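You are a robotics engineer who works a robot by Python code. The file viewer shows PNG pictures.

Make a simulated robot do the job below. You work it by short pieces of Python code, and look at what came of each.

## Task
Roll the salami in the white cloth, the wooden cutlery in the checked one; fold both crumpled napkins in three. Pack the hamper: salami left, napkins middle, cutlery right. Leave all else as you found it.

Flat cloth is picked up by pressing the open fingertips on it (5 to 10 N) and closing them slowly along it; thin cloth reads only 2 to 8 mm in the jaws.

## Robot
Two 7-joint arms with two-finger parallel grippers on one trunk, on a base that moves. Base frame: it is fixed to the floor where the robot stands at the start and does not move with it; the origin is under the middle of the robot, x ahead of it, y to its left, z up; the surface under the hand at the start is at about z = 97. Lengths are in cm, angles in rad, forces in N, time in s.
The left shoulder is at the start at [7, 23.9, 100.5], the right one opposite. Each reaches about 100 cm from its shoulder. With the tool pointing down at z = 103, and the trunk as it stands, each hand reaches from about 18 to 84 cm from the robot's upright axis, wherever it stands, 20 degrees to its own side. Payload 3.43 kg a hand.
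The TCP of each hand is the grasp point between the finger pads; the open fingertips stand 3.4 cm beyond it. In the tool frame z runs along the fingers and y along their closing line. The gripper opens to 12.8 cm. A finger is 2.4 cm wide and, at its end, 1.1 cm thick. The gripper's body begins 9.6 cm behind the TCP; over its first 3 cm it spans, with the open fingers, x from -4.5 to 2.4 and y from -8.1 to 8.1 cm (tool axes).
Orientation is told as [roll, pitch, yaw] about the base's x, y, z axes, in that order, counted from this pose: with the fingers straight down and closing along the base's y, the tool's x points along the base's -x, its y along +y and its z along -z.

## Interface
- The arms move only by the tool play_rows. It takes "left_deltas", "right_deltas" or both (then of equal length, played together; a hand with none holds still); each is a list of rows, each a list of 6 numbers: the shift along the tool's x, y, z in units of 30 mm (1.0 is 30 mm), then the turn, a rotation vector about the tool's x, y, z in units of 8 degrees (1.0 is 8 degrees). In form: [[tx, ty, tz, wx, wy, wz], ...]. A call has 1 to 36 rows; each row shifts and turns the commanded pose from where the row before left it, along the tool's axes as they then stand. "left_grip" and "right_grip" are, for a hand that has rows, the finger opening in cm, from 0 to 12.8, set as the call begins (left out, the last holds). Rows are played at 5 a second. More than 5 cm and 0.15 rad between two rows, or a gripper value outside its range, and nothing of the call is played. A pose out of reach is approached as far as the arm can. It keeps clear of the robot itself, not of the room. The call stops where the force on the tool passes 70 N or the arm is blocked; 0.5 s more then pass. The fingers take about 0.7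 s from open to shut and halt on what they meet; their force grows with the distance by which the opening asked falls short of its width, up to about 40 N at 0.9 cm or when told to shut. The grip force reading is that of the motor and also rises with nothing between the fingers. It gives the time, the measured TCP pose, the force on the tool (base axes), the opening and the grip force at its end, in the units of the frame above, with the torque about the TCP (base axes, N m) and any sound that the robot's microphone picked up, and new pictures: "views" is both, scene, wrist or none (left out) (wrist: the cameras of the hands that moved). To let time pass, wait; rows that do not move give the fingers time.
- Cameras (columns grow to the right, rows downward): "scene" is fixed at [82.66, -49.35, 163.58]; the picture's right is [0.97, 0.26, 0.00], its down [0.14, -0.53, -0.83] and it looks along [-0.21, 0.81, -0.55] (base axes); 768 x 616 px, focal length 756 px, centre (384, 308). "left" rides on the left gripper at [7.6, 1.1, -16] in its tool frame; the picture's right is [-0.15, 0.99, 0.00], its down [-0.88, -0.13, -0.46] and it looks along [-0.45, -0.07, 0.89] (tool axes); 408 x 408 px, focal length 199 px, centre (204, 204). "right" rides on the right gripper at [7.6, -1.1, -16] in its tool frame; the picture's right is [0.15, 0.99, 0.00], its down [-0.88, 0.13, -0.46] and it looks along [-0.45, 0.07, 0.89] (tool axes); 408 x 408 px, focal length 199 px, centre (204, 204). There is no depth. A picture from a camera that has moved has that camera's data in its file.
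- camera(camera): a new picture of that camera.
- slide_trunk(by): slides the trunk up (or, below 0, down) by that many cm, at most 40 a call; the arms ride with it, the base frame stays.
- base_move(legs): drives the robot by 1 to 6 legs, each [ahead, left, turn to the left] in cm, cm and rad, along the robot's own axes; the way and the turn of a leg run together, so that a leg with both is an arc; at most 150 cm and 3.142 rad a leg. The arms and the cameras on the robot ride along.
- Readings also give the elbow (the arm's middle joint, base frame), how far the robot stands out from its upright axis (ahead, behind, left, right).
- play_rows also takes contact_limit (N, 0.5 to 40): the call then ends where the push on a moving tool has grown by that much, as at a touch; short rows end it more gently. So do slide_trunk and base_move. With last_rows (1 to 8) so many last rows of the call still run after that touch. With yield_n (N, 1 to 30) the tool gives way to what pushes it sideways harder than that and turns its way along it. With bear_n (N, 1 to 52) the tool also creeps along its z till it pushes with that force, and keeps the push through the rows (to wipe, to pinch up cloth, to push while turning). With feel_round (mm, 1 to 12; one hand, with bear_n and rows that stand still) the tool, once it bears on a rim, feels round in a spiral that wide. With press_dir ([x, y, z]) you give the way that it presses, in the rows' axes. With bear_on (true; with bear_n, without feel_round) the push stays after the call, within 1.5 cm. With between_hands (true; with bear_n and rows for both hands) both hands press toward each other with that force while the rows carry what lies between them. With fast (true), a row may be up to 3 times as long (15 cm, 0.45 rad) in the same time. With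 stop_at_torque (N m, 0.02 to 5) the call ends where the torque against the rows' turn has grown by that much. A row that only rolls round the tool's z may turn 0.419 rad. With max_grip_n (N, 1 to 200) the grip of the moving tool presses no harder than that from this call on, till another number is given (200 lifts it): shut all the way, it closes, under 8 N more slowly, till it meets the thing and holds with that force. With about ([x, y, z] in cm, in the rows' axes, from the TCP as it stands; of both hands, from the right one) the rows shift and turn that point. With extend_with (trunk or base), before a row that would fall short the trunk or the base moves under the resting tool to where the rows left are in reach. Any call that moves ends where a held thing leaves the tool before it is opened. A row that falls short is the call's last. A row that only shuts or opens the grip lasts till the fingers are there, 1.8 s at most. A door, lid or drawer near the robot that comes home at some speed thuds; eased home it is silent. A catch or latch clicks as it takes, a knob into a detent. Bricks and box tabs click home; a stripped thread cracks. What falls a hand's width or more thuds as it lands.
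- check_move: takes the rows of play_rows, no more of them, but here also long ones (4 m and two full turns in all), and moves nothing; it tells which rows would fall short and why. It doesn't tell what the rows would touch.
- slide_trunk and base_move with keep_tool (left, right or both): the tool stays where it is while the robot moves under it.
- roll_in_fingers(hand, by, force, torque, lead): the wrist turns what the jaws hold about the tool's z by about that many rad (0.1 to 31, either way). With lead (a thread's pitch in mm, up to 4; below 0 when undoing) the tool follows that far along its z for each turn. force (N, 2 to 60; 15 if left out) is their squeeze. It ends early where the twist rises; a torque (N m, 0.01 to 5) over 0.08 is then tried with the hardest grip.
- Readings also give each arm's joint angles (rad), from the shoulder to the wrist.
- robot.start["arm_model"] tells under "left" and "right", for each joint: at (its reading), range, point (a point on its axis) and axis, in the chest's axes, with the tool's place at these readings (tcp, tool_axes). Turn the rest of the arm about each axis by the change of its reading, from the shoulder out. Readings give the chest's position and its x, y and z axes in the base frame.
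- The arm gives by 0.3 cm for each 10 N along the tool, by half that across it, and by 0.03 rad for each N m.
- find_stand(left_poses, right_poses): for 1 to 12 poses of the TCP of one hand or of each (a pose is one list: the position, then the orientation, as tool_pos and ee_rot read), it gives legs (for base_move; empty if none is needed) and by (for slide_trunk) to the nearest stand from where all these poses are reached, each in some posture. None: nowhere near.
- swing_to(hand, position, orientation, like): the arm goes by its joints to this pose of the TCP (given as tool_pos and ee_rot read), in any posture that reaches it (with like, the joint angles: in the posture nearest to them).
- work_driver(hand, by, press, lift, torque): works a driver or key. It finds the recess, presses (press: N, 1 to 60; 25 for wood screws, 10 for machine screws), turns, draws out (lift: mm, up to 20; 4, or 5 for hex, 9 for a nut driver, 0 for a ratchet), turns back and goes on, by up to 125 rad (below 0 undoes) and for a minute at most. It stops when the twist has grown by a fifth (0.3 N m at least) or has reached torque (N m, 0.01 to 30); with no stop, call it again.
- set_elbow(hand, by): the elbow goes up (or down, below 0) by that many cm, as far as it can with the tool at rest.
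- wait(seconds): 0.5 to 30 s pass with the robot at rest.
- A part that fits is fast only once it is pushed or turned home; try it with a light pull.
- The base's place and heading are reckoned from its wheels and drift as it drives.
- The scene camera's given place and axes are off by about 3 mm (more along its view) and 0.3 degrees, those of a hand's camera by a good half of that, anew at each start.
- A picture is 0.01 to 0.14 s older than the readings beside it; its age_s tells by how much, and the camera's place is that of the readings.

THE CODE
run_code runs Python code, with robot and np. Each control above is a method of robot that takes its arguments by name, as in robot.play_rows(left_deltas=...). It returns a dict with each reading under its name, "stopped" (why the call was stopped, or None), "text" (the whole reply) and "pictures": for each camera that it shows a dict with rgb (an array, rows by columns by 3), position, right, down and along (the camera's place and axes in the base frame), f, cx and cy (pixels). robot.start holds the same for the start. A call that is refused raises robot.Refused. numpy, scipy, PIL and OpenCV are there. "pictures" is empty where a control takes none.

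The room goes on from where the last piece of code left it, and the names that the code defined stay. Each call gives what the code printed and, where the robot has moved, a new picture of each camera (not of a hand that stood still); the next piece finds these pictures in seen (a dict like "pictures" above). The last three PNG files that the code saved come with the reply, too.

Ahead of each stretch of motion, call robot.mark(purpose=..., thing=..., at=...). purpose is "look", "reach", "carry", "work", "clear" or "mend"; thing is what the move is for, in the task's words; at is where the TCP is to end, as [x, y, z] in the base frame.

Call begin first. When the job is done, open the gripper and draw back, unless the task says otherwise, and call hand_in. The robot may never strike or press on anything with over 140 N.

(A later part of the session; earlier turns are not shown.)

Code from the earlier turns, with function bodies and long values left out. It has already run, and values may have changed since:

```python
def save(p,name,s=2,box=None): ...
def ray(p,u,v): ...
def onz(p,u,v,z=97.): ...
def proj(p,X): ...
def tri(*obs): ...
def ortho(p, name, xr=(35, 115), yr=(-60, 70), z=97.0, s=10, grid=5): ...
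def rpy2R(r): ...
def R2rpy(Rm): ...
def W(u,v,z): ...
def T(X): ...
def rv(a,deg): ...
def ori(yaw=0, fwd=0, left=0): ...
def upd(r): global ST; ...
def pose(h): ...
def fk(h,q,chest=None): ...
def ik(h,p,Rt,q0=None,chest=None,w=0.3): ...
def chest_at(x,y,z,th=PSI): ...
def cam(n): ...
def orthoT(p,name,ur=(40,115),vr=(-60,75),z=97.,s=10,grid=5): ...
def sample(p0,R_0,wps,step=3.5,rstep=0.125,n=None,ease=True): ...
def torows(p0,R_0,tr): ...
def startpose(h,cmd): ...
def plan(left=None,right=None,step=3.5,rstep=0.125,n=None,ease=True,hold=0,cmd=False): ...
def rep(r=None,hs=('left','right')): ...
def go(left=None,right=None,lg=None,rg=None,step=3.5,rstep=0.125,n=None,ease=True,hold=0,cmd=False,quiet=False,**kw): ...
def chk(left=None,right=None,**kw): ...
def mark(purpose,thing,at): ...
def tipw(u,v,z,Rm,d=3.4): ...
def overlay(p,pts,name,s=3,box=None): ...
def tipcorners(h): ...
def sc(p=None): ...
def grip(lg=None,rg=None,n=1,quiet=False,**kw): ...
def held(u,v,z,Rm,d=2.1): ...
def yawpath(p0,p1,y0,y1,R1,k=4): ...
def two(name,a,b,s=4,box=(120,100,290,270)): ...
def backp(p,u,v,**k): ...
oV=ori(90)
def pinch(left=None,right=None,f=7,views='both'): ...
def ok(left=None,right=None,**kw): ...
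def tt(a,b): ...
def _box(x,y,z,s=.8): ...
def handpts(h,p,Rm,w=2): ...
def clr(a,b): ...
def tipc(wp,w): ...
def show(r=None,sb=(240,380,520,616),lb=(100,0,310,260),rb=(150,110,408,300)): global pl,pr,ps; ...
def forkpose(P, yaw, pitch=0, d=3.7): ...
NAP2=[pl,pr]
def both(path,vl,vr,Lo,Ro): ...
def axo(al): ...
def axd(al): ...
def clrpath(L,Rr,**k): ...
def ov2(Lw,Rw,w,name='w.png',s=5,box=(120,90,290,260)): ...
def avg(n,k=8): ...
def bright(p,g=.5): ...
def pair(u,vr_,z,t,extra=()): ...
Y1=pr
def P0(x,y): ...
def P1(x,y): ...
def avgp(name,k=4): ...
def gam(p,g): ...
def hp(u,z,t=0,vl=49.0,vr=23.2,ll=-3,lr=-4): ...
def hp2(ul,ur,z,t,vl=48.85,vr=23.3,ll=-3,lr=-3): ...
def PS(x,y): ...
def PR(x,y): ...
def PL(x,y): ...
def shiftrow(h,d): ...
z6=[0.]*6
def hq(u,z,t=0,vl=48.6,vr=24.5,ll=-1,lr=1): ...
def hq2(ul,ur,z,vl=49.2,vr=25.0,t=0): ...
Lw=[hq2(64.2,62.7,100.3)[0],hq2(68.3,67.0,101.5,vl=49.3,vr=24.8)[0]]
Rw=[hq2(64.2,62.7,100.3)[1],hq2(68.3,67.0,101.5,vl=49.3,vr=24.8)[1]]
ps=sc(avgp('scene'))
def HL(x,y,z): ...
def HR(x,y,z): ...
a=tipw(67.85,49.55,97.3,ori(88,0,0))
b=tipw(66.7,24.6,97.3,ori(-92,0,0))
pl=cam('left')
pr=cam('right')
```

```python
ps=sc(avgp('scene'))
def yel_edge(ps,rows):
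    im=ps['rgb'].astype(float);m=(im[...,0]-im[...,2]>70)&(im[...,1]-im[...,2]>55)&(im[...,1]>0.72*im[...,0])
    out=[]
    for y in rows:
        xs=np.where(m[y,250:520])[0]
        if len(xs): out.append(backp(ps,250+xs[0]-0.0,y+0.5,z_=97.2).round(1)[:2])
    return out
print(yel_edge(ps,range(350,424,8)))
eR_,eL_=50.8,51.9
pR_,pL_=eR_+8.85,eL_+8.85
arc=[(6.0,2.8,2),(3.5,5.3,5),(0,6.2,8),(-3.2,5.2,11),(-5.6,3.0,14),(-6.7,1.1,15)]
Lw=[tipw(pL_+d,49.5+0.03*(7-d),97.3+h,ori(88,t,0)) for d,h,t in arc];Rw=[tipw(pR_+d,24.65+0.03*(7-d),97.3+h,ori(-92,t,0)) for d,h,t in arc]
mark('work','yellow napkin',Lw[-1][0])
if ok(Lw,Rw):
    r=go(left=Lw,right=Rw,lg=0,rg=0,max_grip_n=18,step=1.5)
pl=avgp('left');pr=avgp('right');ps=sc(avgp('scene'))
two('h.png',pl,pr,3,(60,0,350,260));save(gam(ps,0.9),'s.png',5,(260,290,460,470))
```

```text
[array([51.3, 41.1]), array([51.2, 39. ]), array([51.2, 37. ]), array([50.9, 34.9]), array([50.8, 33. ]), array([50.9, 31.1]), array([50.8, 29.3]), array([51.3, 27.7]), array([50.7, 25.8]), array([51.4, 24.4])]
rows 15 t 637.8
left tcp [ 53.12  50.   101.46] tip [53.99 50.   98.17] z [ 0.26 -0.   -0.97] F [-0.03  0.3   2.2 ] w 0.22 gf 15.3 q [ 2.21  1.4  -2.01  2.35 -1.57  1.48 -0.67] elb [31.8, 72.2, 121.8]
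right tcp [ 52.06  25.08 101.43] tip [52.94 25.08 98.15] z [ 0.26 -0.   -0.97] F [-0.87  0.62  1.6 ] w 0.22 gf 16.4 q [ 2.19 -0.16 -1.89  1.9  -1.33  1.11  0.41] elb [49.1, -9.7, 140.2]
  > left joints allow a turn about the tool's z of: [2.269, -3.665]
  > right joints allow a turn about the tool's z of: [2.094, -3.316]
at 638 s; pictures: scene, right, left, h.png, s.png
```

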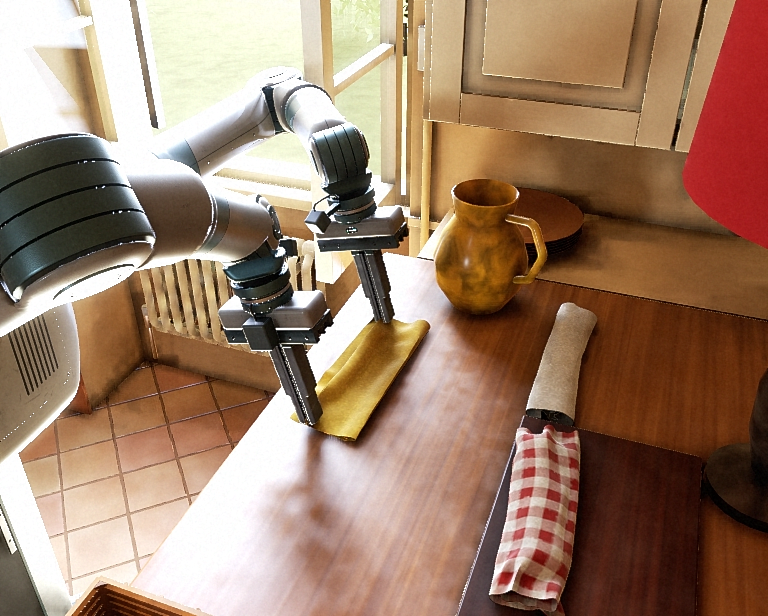

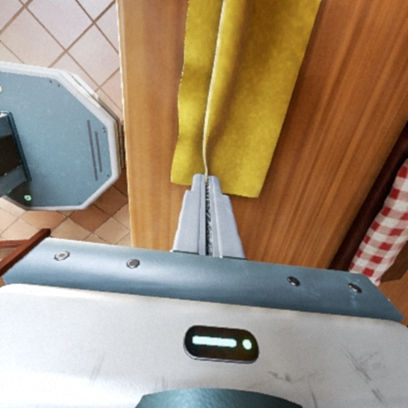

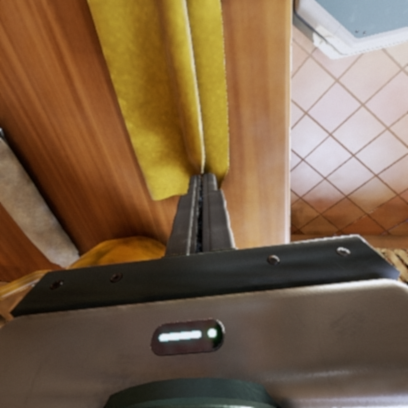

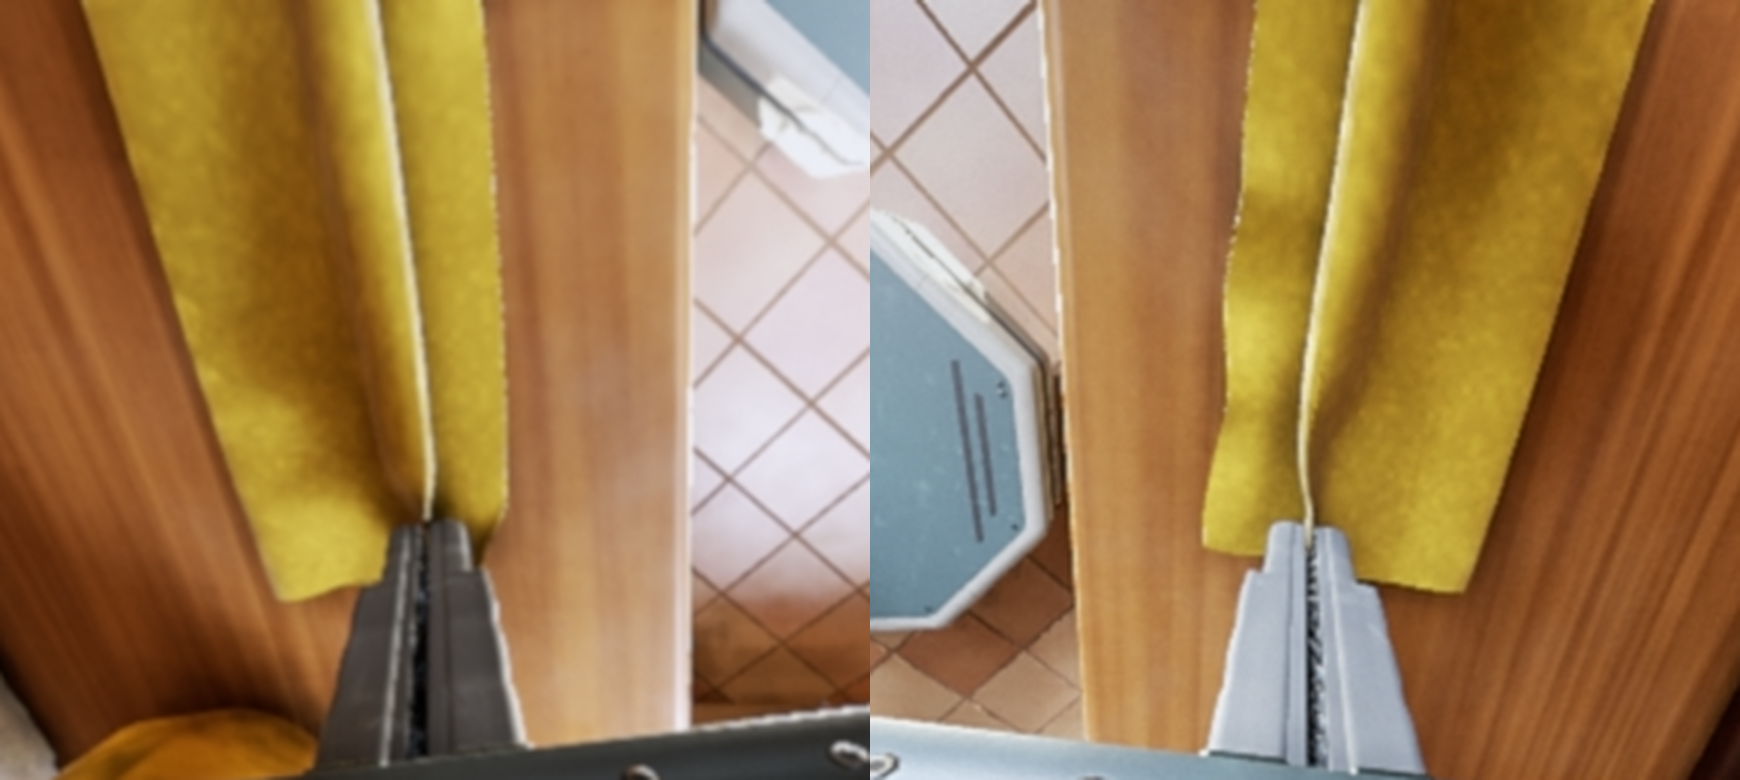

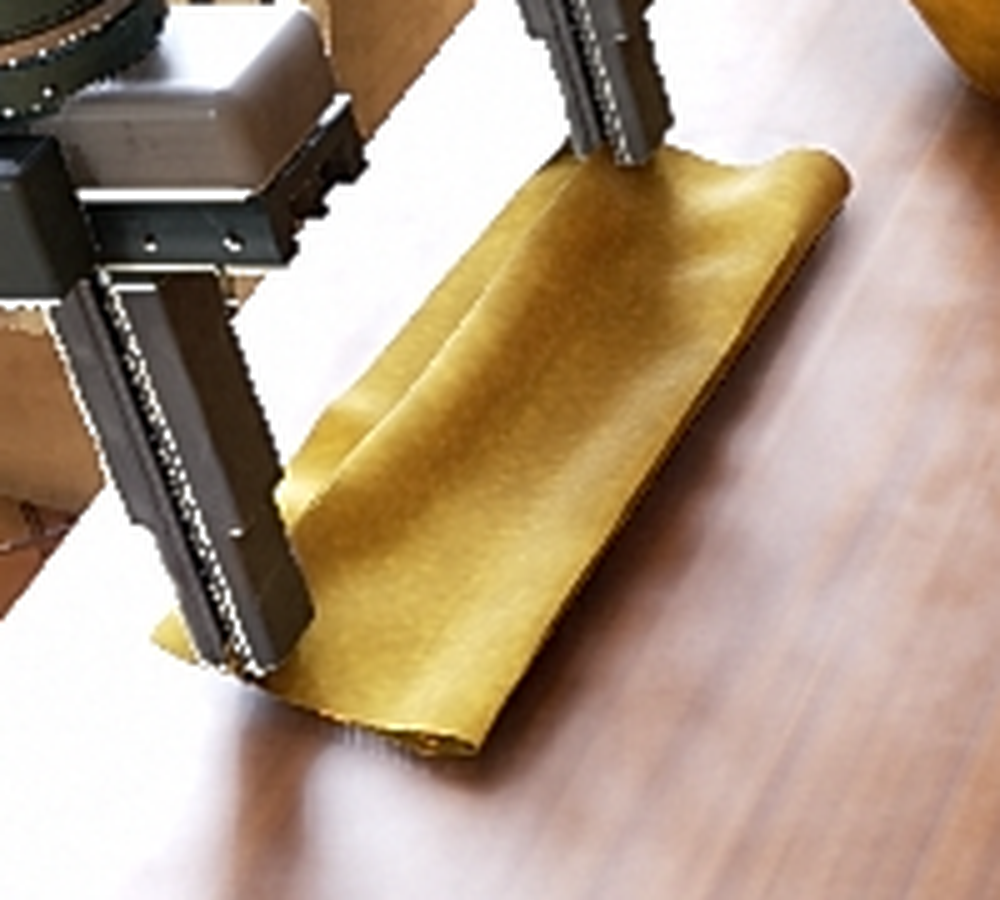

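```python
mark('clear','yellow napkin',tipw(52,45,106,oV)[0])
grip(lg=1.6,rg=1.6,n=1,quiet=True)
Lw=[tipw(52.2,50,98.3,ori(88,13,0)),tipw(50.0,50,98.7,ori(88,9,0)),tipw(50.5,49,104,ori(88,4,0))]
Rw=[tipw(51.2,25.1,98.3,ori(-92,13,0)),tipw(49.0,25.1,98.7,ori(-92,9,0)),tipw(49.5,23,104,ori(-92,4,0))]
if ok(Lw,Rw):
    r=go(left=Lw,right=Rw,step=1.6)
pl=avgp('left');pr=avgp('right');ps=sc(avgp('scene'))
two('h.png',pl,pr,3,(60,0,350,260));save(gam(ps,0.9),'s.png',5,(260,290,460,470))
orthoT(NAP2[1],'nap.png',(80,110),(-50,-18),97.8,30,2)
```

```text
rows 8 t 640.5
left tcp [ 50.15  49.01 107.43] tip [ 50.39  49.01 104.04] z [ 0.07  0.   -1.  ] F [-0.06 -0.41 -0.3 ] w 1.61 gf 0.1 q [ 2.32  1.31 -1.95  2.27 -1.27  1.67 -0.67] elb [33.6, 70.9, 125.3]
right tcp [ 49.27  23.04 107.38] tip [ 49.51  23.05 103.99] z [ 0.07  0.   -1.  ] F [-0.82  0.12  0.9 ] w 1.61 gf 0.2 q [ 2.19 -0.04 -1.76  1.87 -1.08  1.23  0.24] elb [49.0, -14.4, 141.1]
  > left joints allow a turn about the tool's z of: [2.269, -3.665]
  > right joints allow a turn about the tool's z of: [2.967, -3.316]
at 641 s; pictures: scene, right, left, h.png, s.png, nap.png
```

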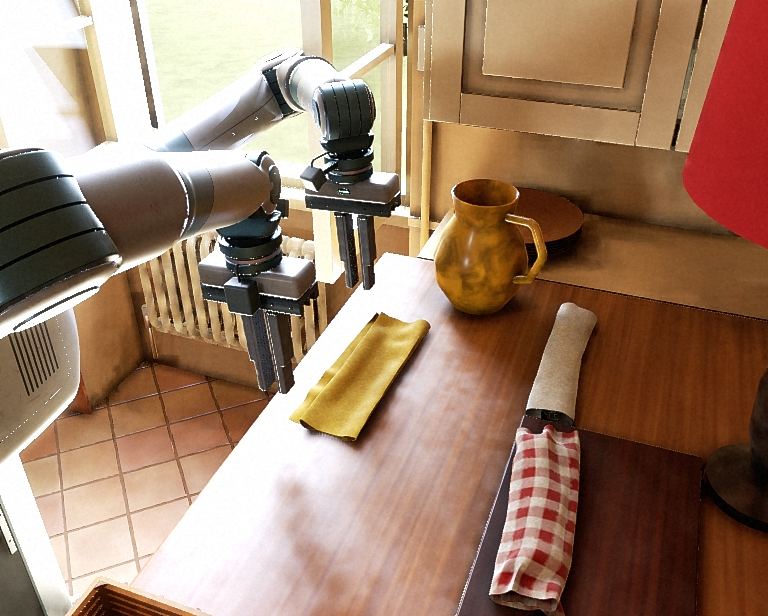

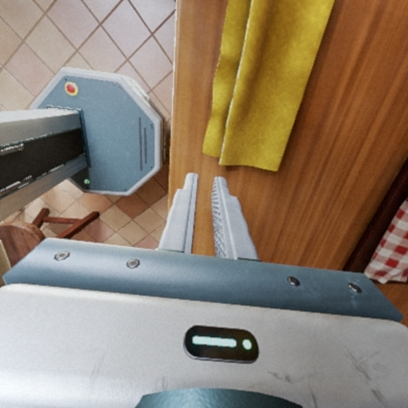

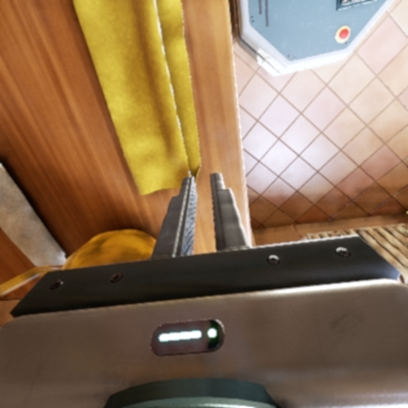

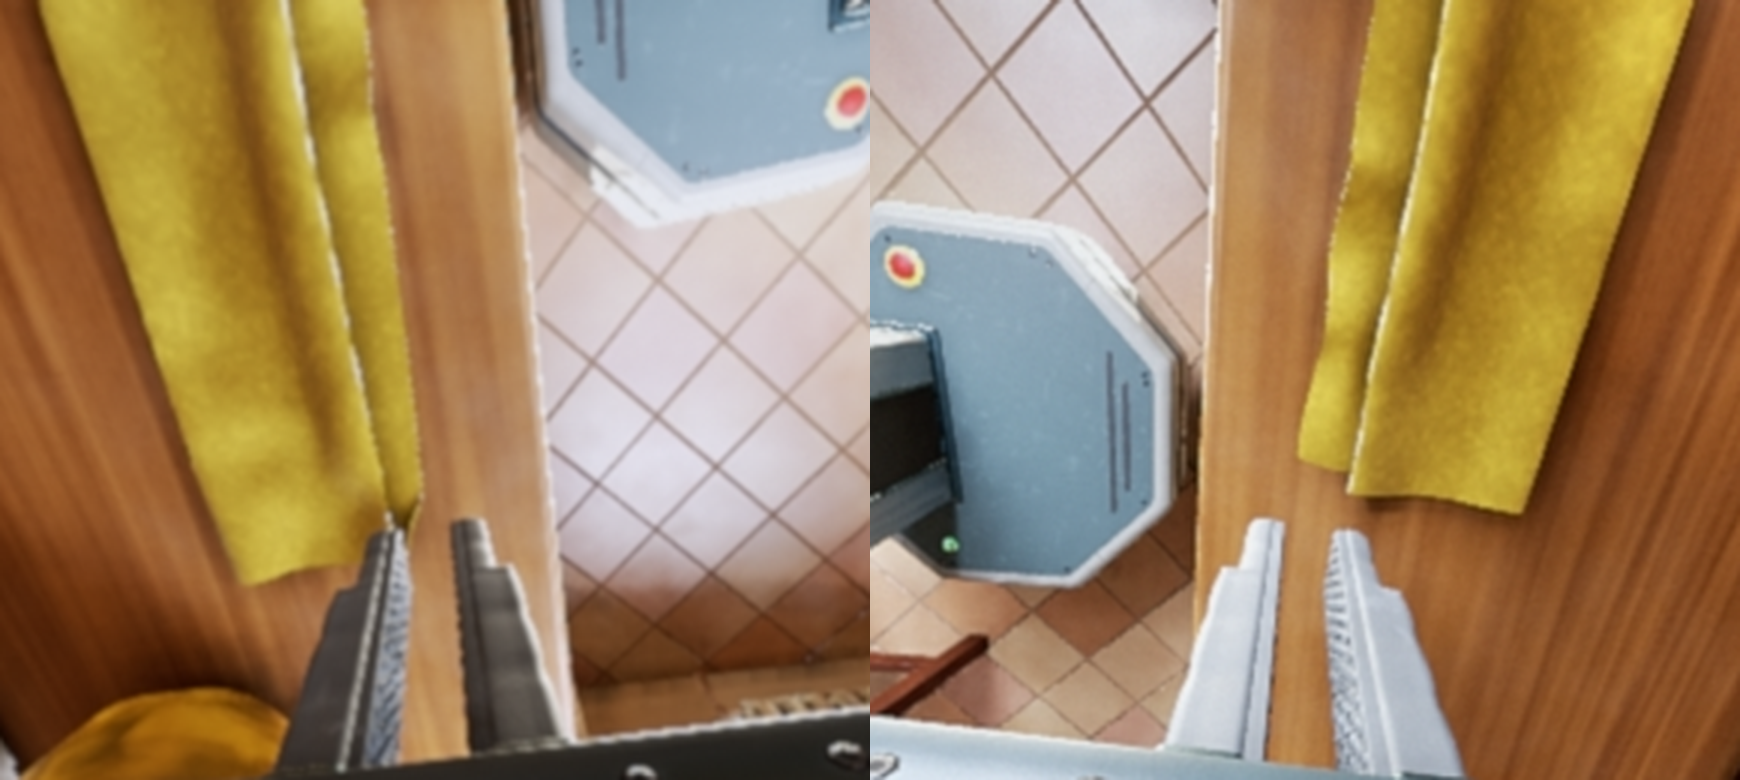

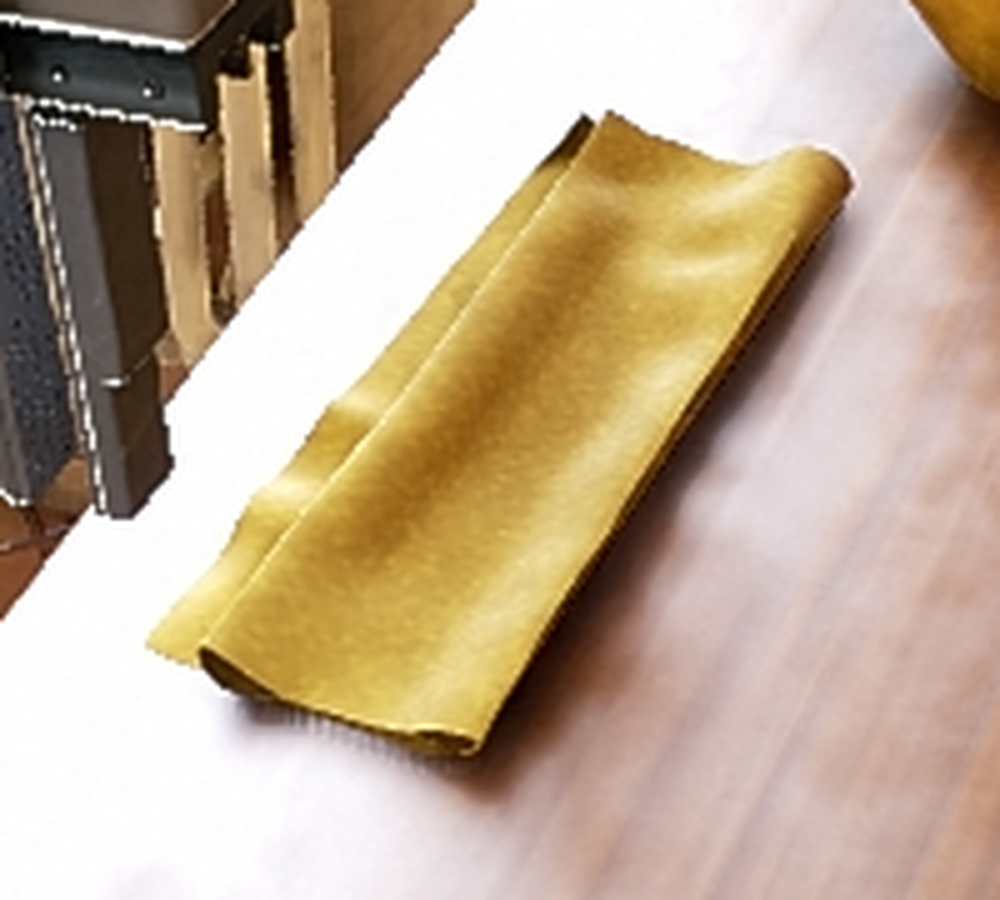

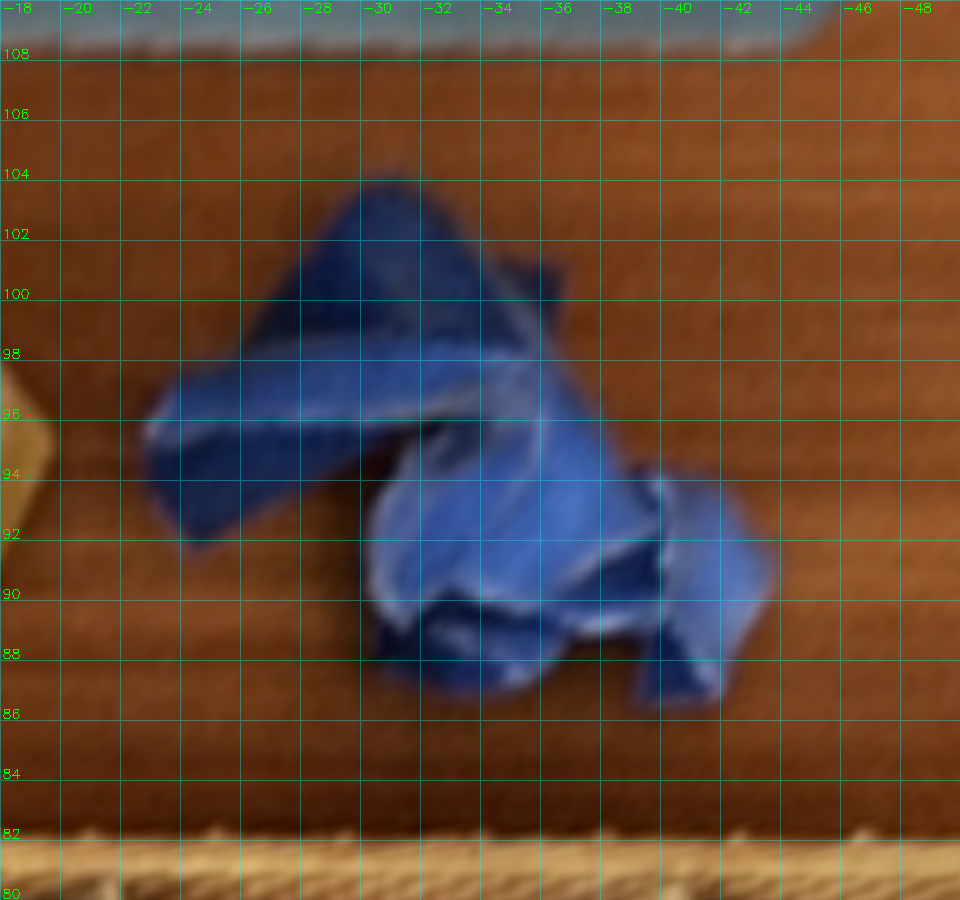

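```python
def PS(x,y): return (ps,260+x/5,290+y/5)
def PR(x,y): return (pr,60+(x-870)/3,y/3)
def PL(x,y): return (pl,60+x/3,y/3)
print('R: bottom corner',tt(PS(148,645),PR(1300,457)),'lip',tt(PS(200,650),PR(1350,493)),'far fold',tt(PS(478,745),PR(1523,513)))
print('L: lip',tt(PS(608,113),PL(392,535)),'far',tt(PS(848,178),PL(248,583)))
YP=(pl,pr,ps)
orthoT(ps,'o.png',(46,66),(20,56),97.6,28,2)
oA=ori(0,12,0)
Rw=[tipw(58,8,111,ori(-70,5,0)),tipw(75,-15,112,ori(-30,8,0)),tipw(90,-27,108,oA)]
Lw=[tipw(54,46,109,ori(90,3,-3)),tipw(58,43,113,ori(90,3,-8)),tipw(61,41,115,ori(90,3,-12))]
mark('reach','blue napkin corner',Rw[-1][0])
if ok(Lw,Rw):
    r=go(left=Lw,right=Rw,lg=2.6,rg=3.0,step=4)
pr=avgp('right');B0=pr
save(gam(pr,0.75),'r.png',4,(60,0,340,230))
```

```text
R: bottom corner (array([49.81, 24.86, 96.91]), 0.15) lip (array([51.97, 23.82, 98.29]), 0.11) far fold (array([59.95, 23.47, 97.98]), 0.02)
L: lip (array([52.98, 50.22, 98.45]), 0.29) far (array([60.65, 51.79, 97.04]), 0.06)
rows 19 t 645.7
left tcp [ 60.85  41.71 118.29] tip [ 61.04  41.01 114.97] z [ 0.06 -0.21 -0.98] F [-0.08 -0.21  0.1 ] w 2.62 gf 0.1 q [ 2.31  1.02 -1.88  1.84 -1.02  1.59 -0.74] elb [41.1, 64.4, 132.9]
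right tcp [ 89.41 -26.98 111.4 ] tip [ 90.12 -26.99 108.07] z [ 0.21 -0.   -0.98] F [-0.45  0.46  1.6 ] w 3.01 gf 0.0 q [ 1.88  0.56 -1.7   0.88 -1.46  1.56 -2.82] elb [48.0, -39.4, 127.8]
  > left joints allow a turn about the tool's z of: [2.269, -4.014]
  > right joints allow a turn about the tool's z of: [5.934, -0.175]
at 646 s; pictures: scene, right, left, o.png, r.png
```

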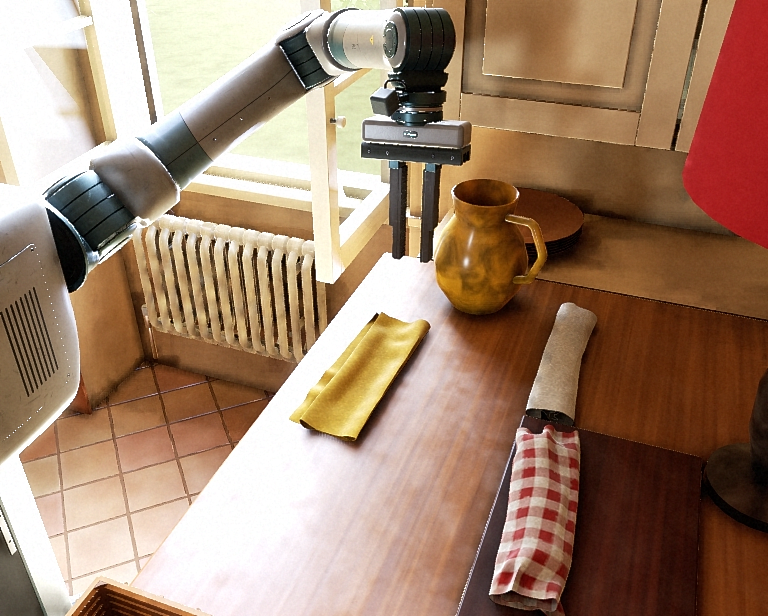

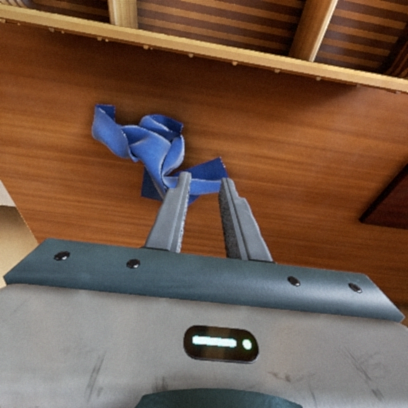

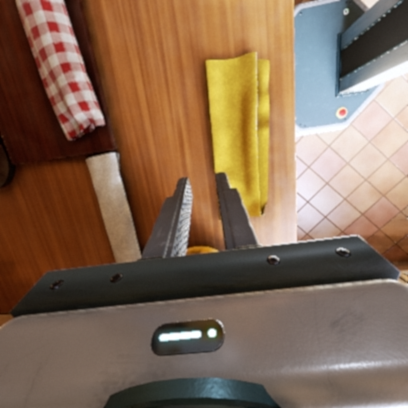

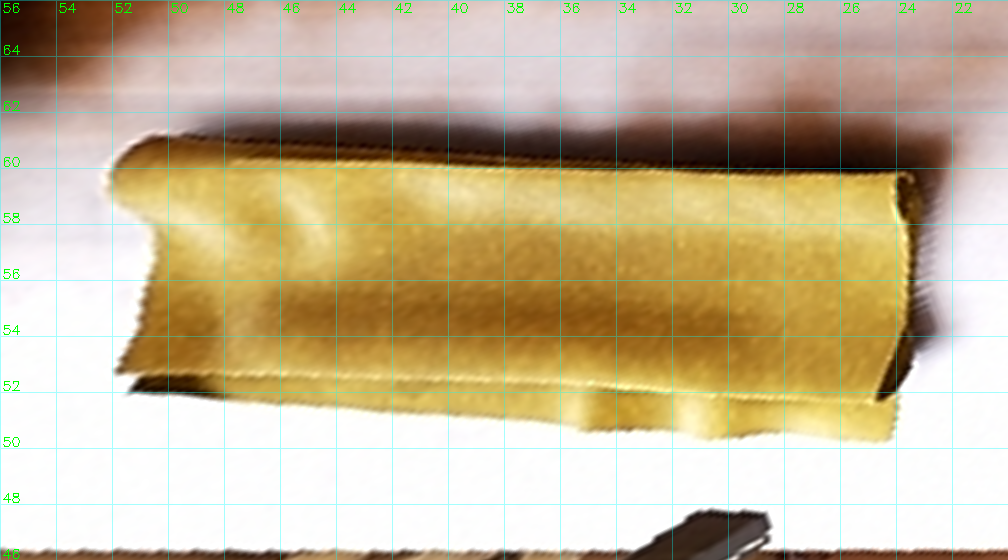

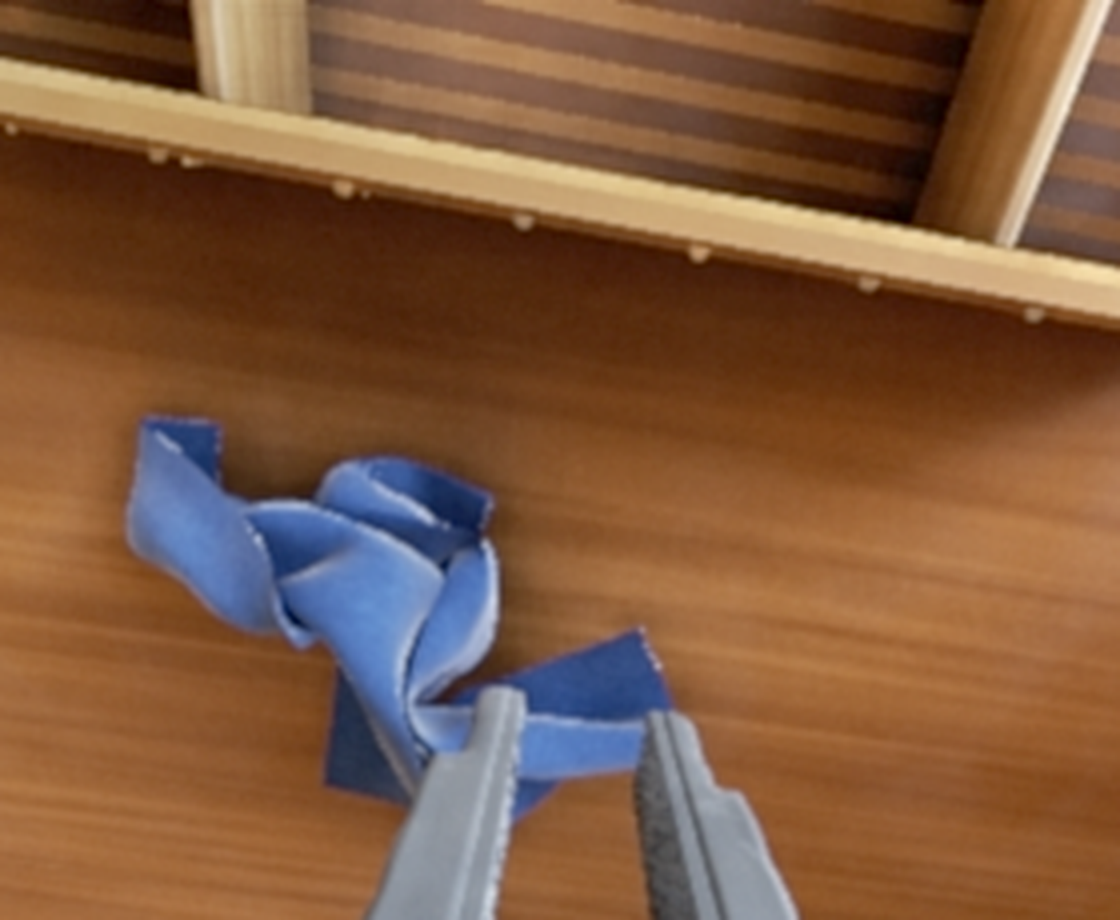

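```python
orthoT(gam(pr,0.75),'o.png',(82,106),(-46,-18),97.3,36,2)
save(gam(pr,0.7),'r.png',8,(85,90,245,215))
orthoT(gam(Y1,0.75),'o1.png',(82,106),(-46,-18),97.3,36,2)
c=backp(pr,60+641/4,628/4,z_=97.25);print(c,backp(pr,60+672/4,705/4,z_=97.25),backp(pr,60+490/4,683/4,z_=97.25))
```

```text
[ 91.85 -24.6   97.25] [ 95.   -22.7   97.25] [ 95.16 -30.17  97.25]
at 646 s; pictures: o.png, r.png, o1.png
```

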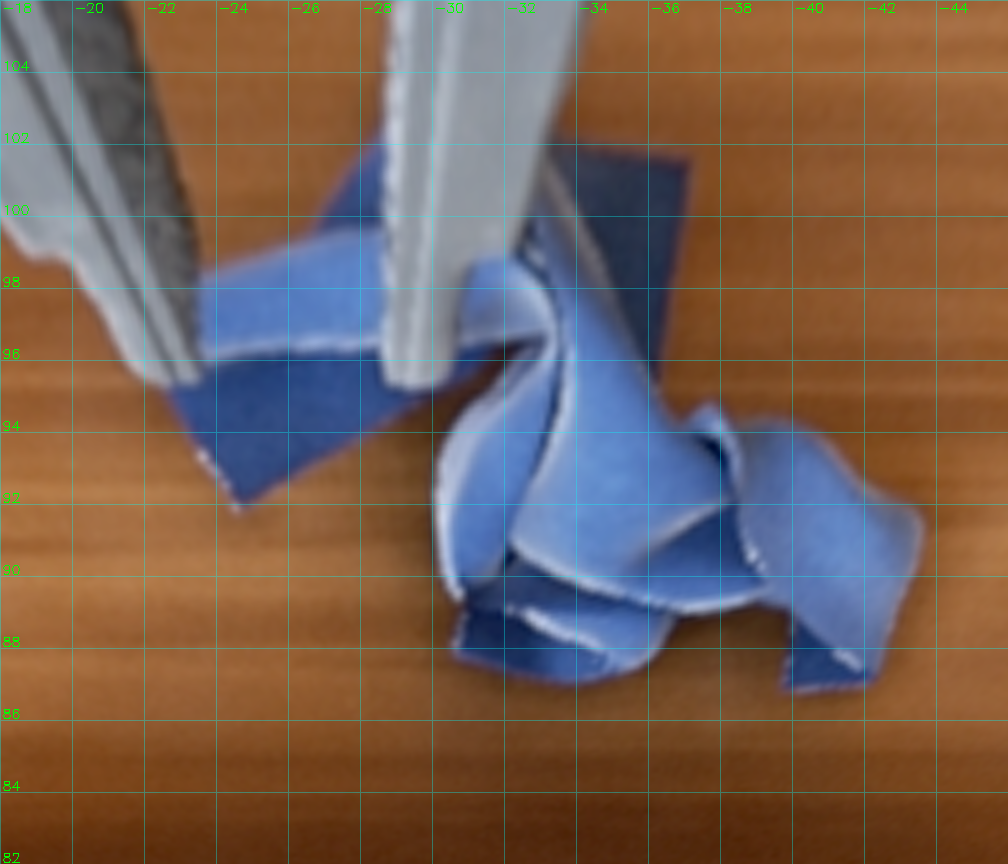

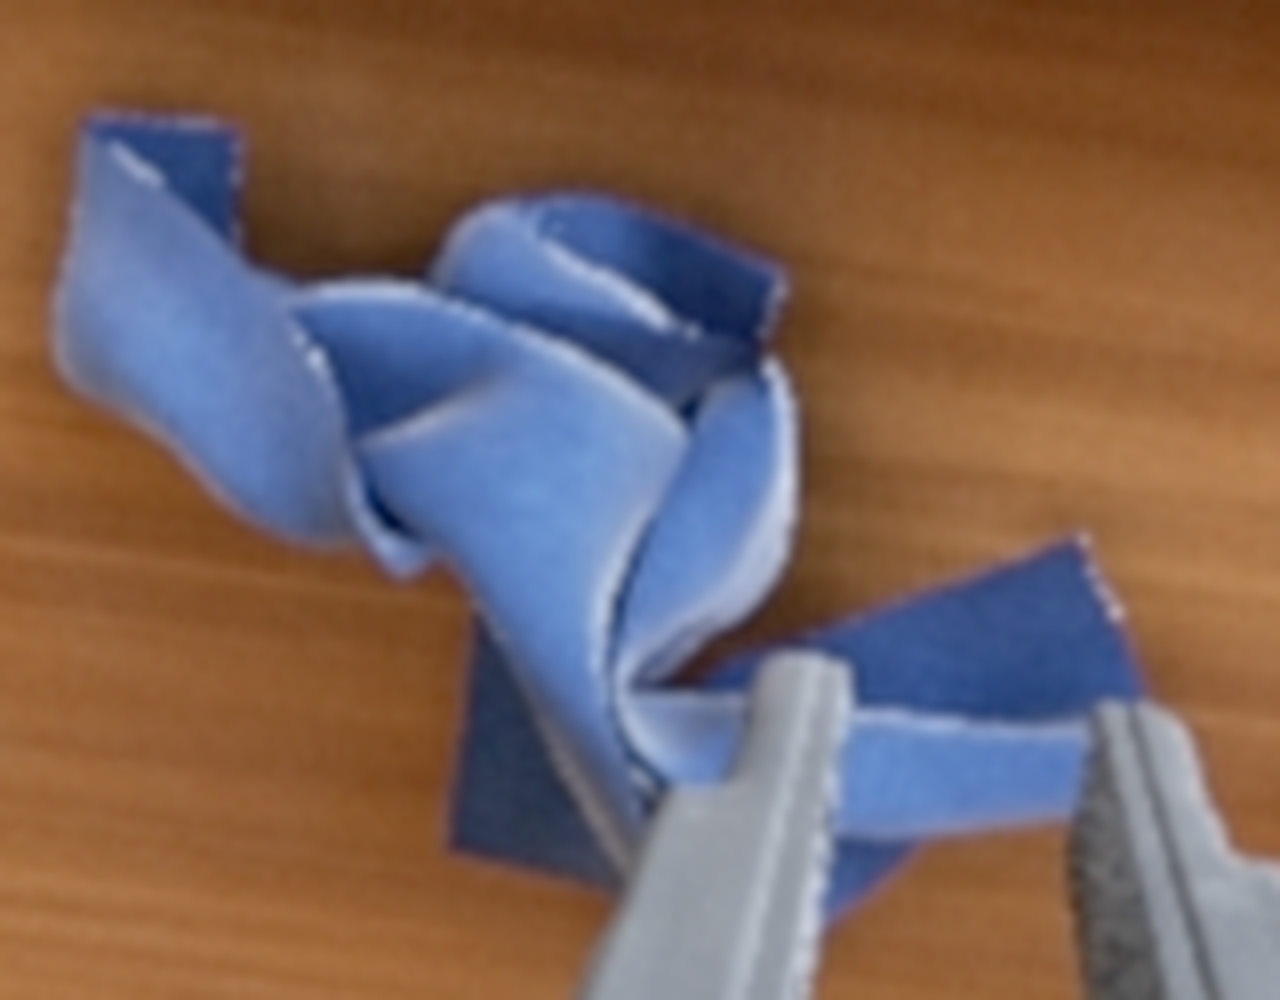

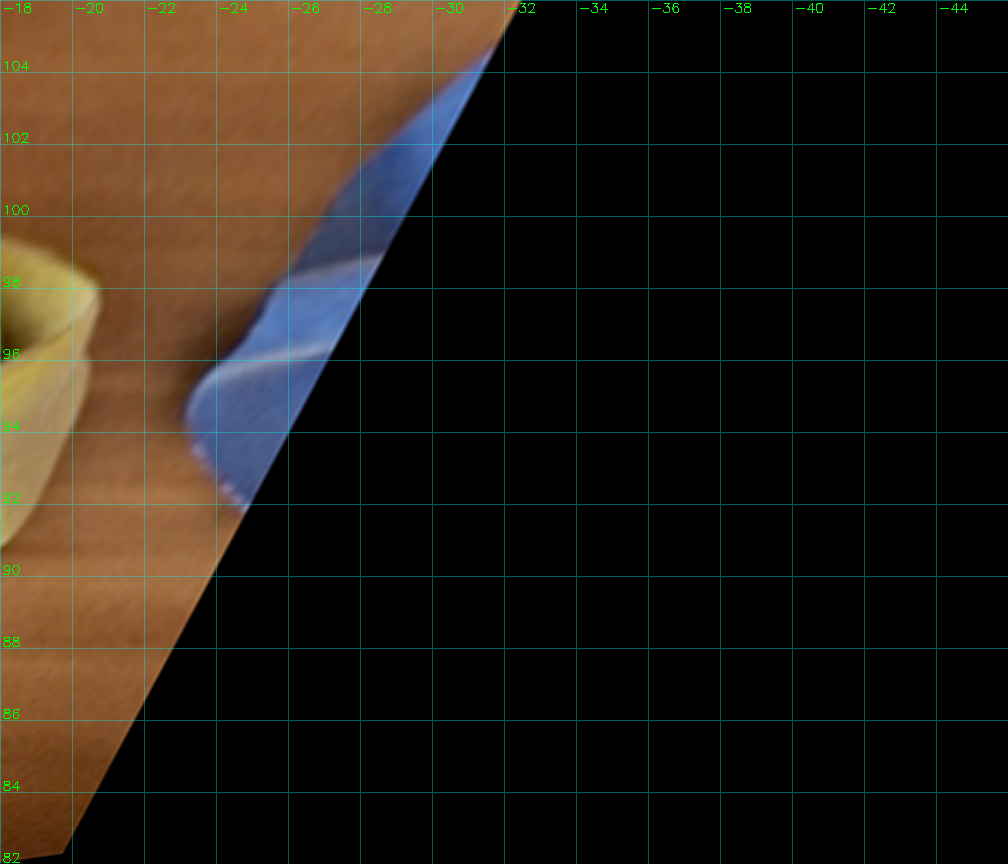

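```python
cA=np.array([91.85,-24.6]);Ea=np.array([0.856,0.517]);Eb=np.array([0.517,-0.856])
def oriA(t): return ori(-149,t*Ea[0],t*Ea[1])
pc=cA+Eb*2.3+Ea*1.5
for t in (6,7,8,9,10):
    print(t,ok(None,[tipw(92,-26.5,104,oriA(t+3)),tipw(*pc,97.3,oriA(t))],rstep=0.14))
```

```text
CHECK: right hand would fall short: row 22, 23 (row 22: the arm is stretched; short by 1.9 cm and 0.017 rad; no clear posture reaches the last pose from here; it does with the base 10.0 cm ahead and 0.0 to the left; it does with the tool turned by [0.227, -0.471, 0.0] rad about the base axes; with extend_with the robot looks for a place from which the rows are in reach)
6 False
CHECK: right hand would fall short: row 22, 23 (row 22: the arm is stretched; short by 0.8 cm and 0.0 rad; no clear posture reaches the last pose from here; it does with the base 10.0 cm ahead and 0.0 to the left; it does with the tool turned by [0.227, -0.471, 0.0] rad about the base axes; with extend_with the robot looks for a place from which the rows are in reach)
7 False
CHECK: right hand would fall short: row 23 (row 23: the arm is stretched; short by 0.8 cm and 0.0 rad; the last pose is in reach with the trunk moved by 5.0 cm; with extend_with the robot looks for a place from which the rows are in reach)
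8 False
9 True
10 True
at 646 s; pictures: scene
```

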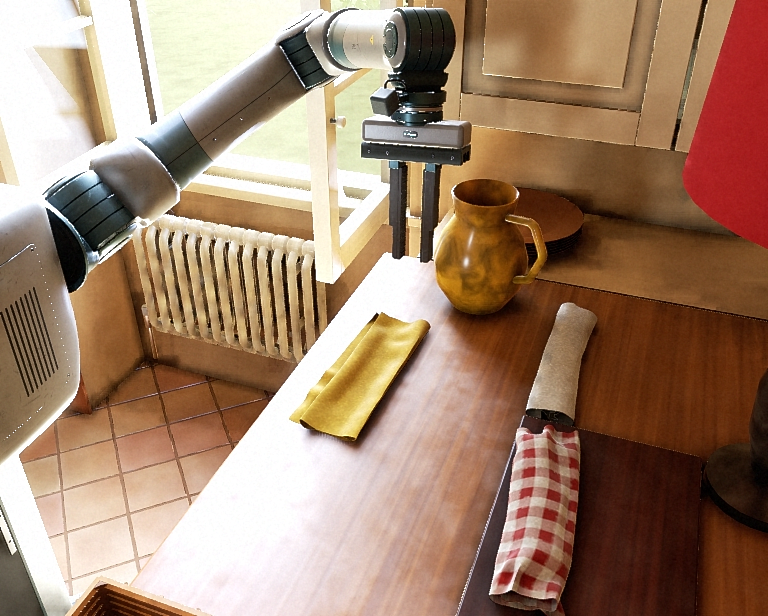

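```python
Rw=[tipw(93.3,-26.0,102.5,oriA(12))]
mark('reach','blue napkin corner',tipw(*pc,97.3,oriA(9.5))[0])
if ok(None,Rw,rstep=0.14):
    r=go(right=Rw,rg=3.1,rstep=0.14)
pr=avgp('right');B1=pr
overlay(gam(pr,0.7),tipc(tipw(*pc,97.3,oriA(9.5)),3.1),'r.png',6,(130,60,330,240))
orthoT(gam(pr,0.75),'o.png',(86,104),(-38,-18),97.3,45,2)
```

```text
rows 21 t 651.3
right tcp [ 92.63 -26.2  105.86] tip [ 93.23 -25.83 102.54] z [ 0.18  0.11 -0.98] F [-0.63  0.24  0.8 ] w 3.01 gf 0.0 q [ 1.78  0.45 -1.74  0.59 -1.32  1.49 -0.41] elb [51.1, -35.5, 124.7]
  > right joints allow a turn about the tool's z of: [3.491, -2.443]
at 651 s; pictures: scene, right, r.png, o.png
```

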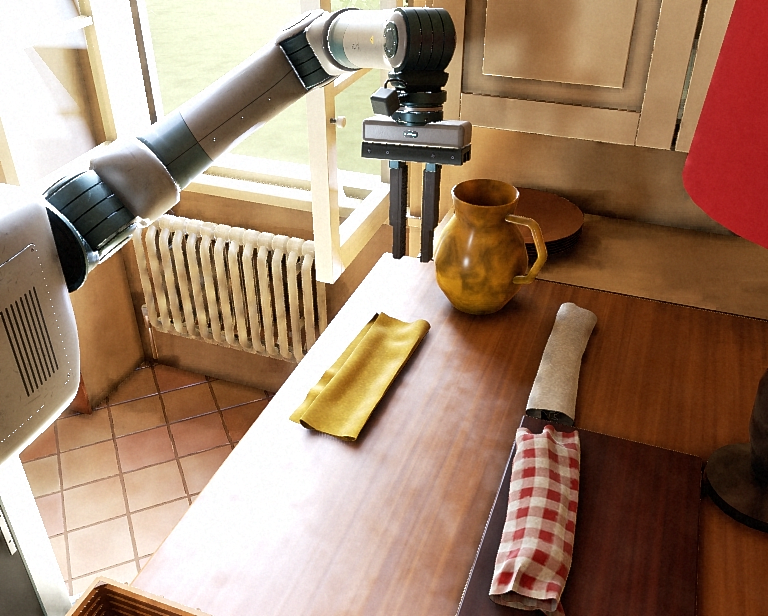

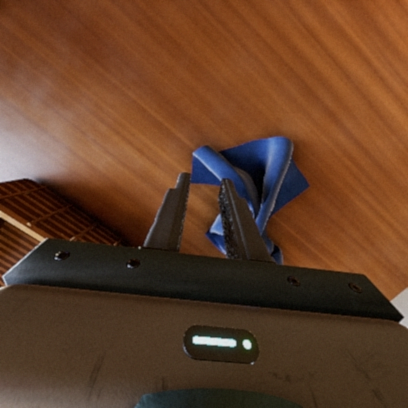

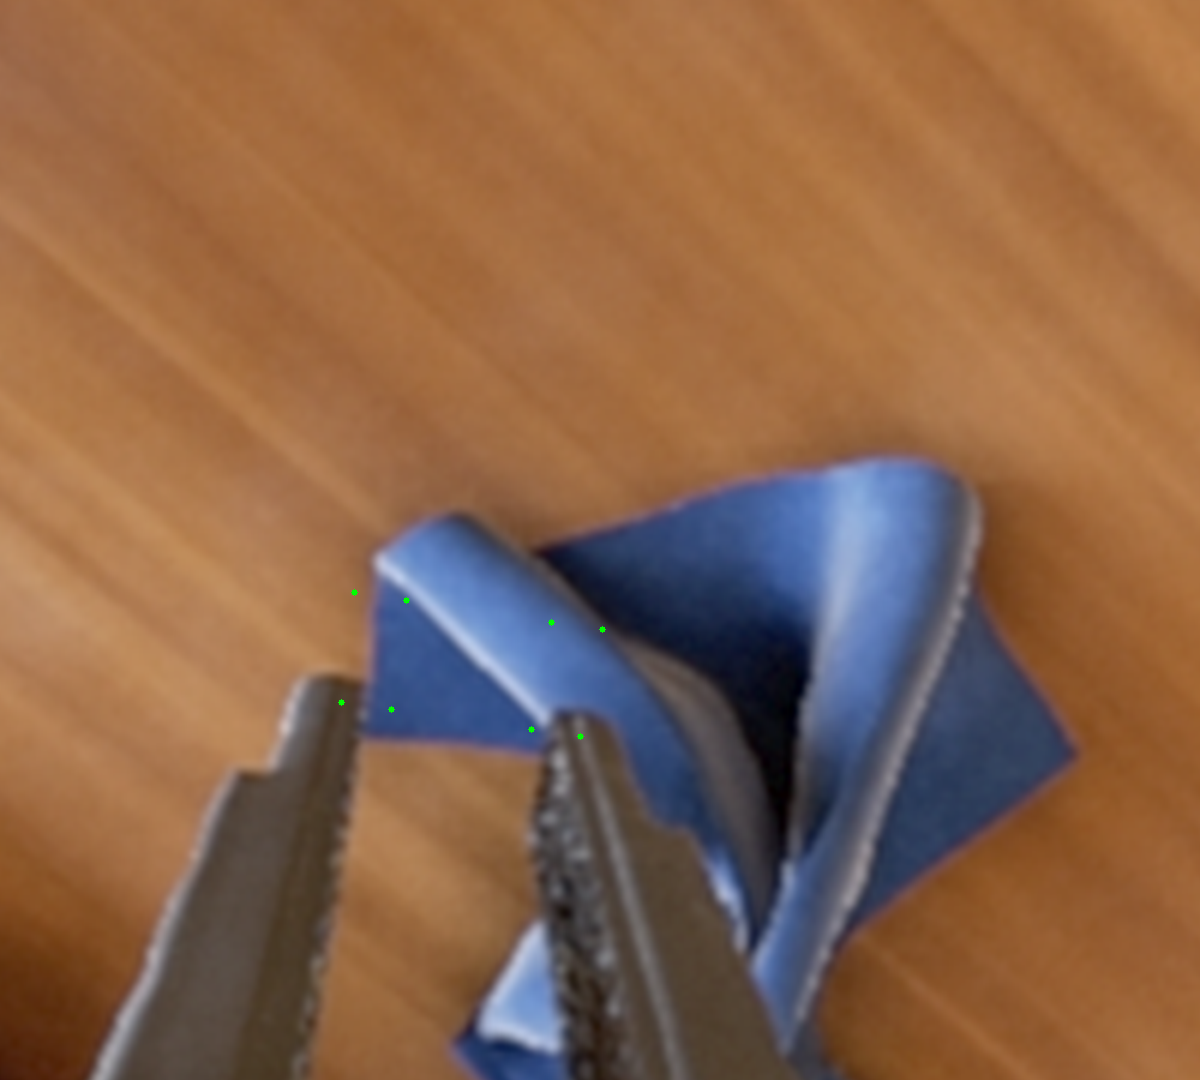

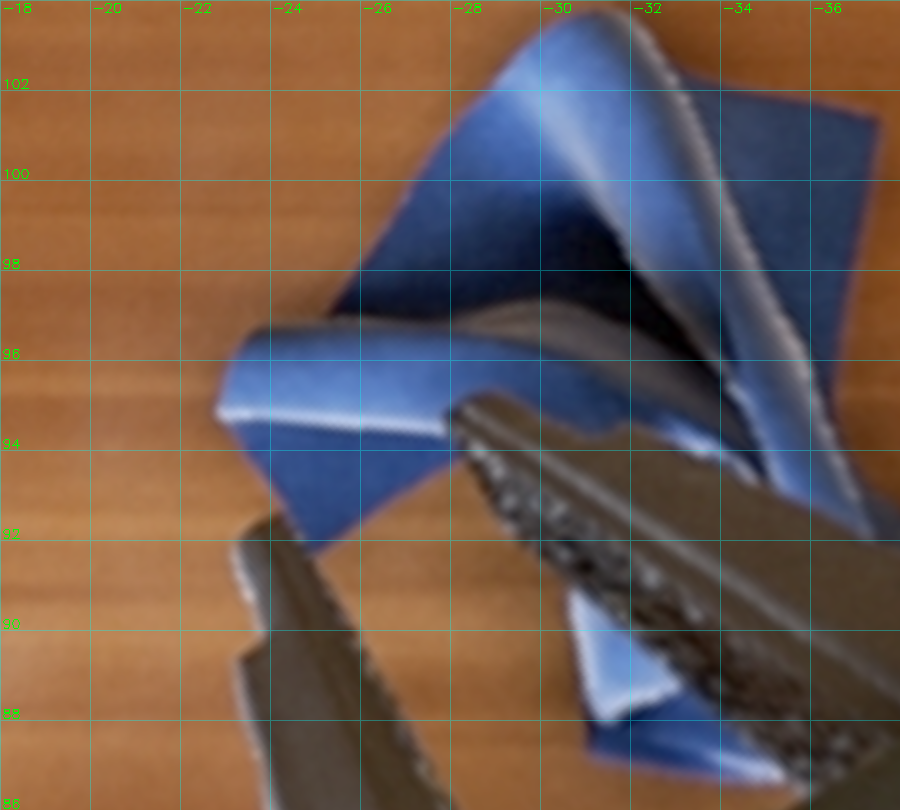

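```python
X=tt((B0,60+641/4,628/4),(B1,130+358/6,60+735/6));print(X)
cA=backp(B1,130+358/6,60+735/6,z_=97.3)[:2];print(cA)
e1=backp(B1,130+374/6,60+600/6,z_=97.4)[:2]-cA;e2=backp(B1,130+540/6,60+757/6,z_=97.3)[:2]-cA;print(e1/np.linalg.norm(e1),e2/np.linalg.norm(e2))
p0=cA+Eb*2.15+Ea*(-0.5);p1=cA+Eb*2.15+Ea*0.8;p2=cA+Eb*2.15+Ea*1.45
Rw=[tipw(*p0,99.6,oriA(10)),tipw(*p1,98.1,oriA(9.5))];Rf=[tipw(*p2,97.3,oriA(9.5))]
if ok(None,Rw+Rf):
    go(right=Rw,step=1.2,quiet=True)
    r=go(right=Rf,n=3,contact_limit=6)
pr=avgp('right');save(gam(pr,0.7),'r.png',7,(140,110,290,240))
```

```text
(array([ 91.67, -24.74,  97.7 ]), 0.09)
[ 91.63 -24.85]
[0.85 0.52] [ 0.53 -0.85]
rows 3 t 654.2
right tcp [ 93.6  -26.23 100.69] tip [ 94.07 -25.95  97.33] z [ 0.14  0.08 -0.99] F [-0.43  0.26  1.8 ] w 3.01 gf 0.1 q [ 1.71  0.36 -1.75  0.42 -1.33  1.48 -0.48] elb [53.1, -32.3, 121.7]
  > right joints allow a turn about the tool's z of: [3.491, -2.443]
at 654 s; pictures: scene, right, r.png
```

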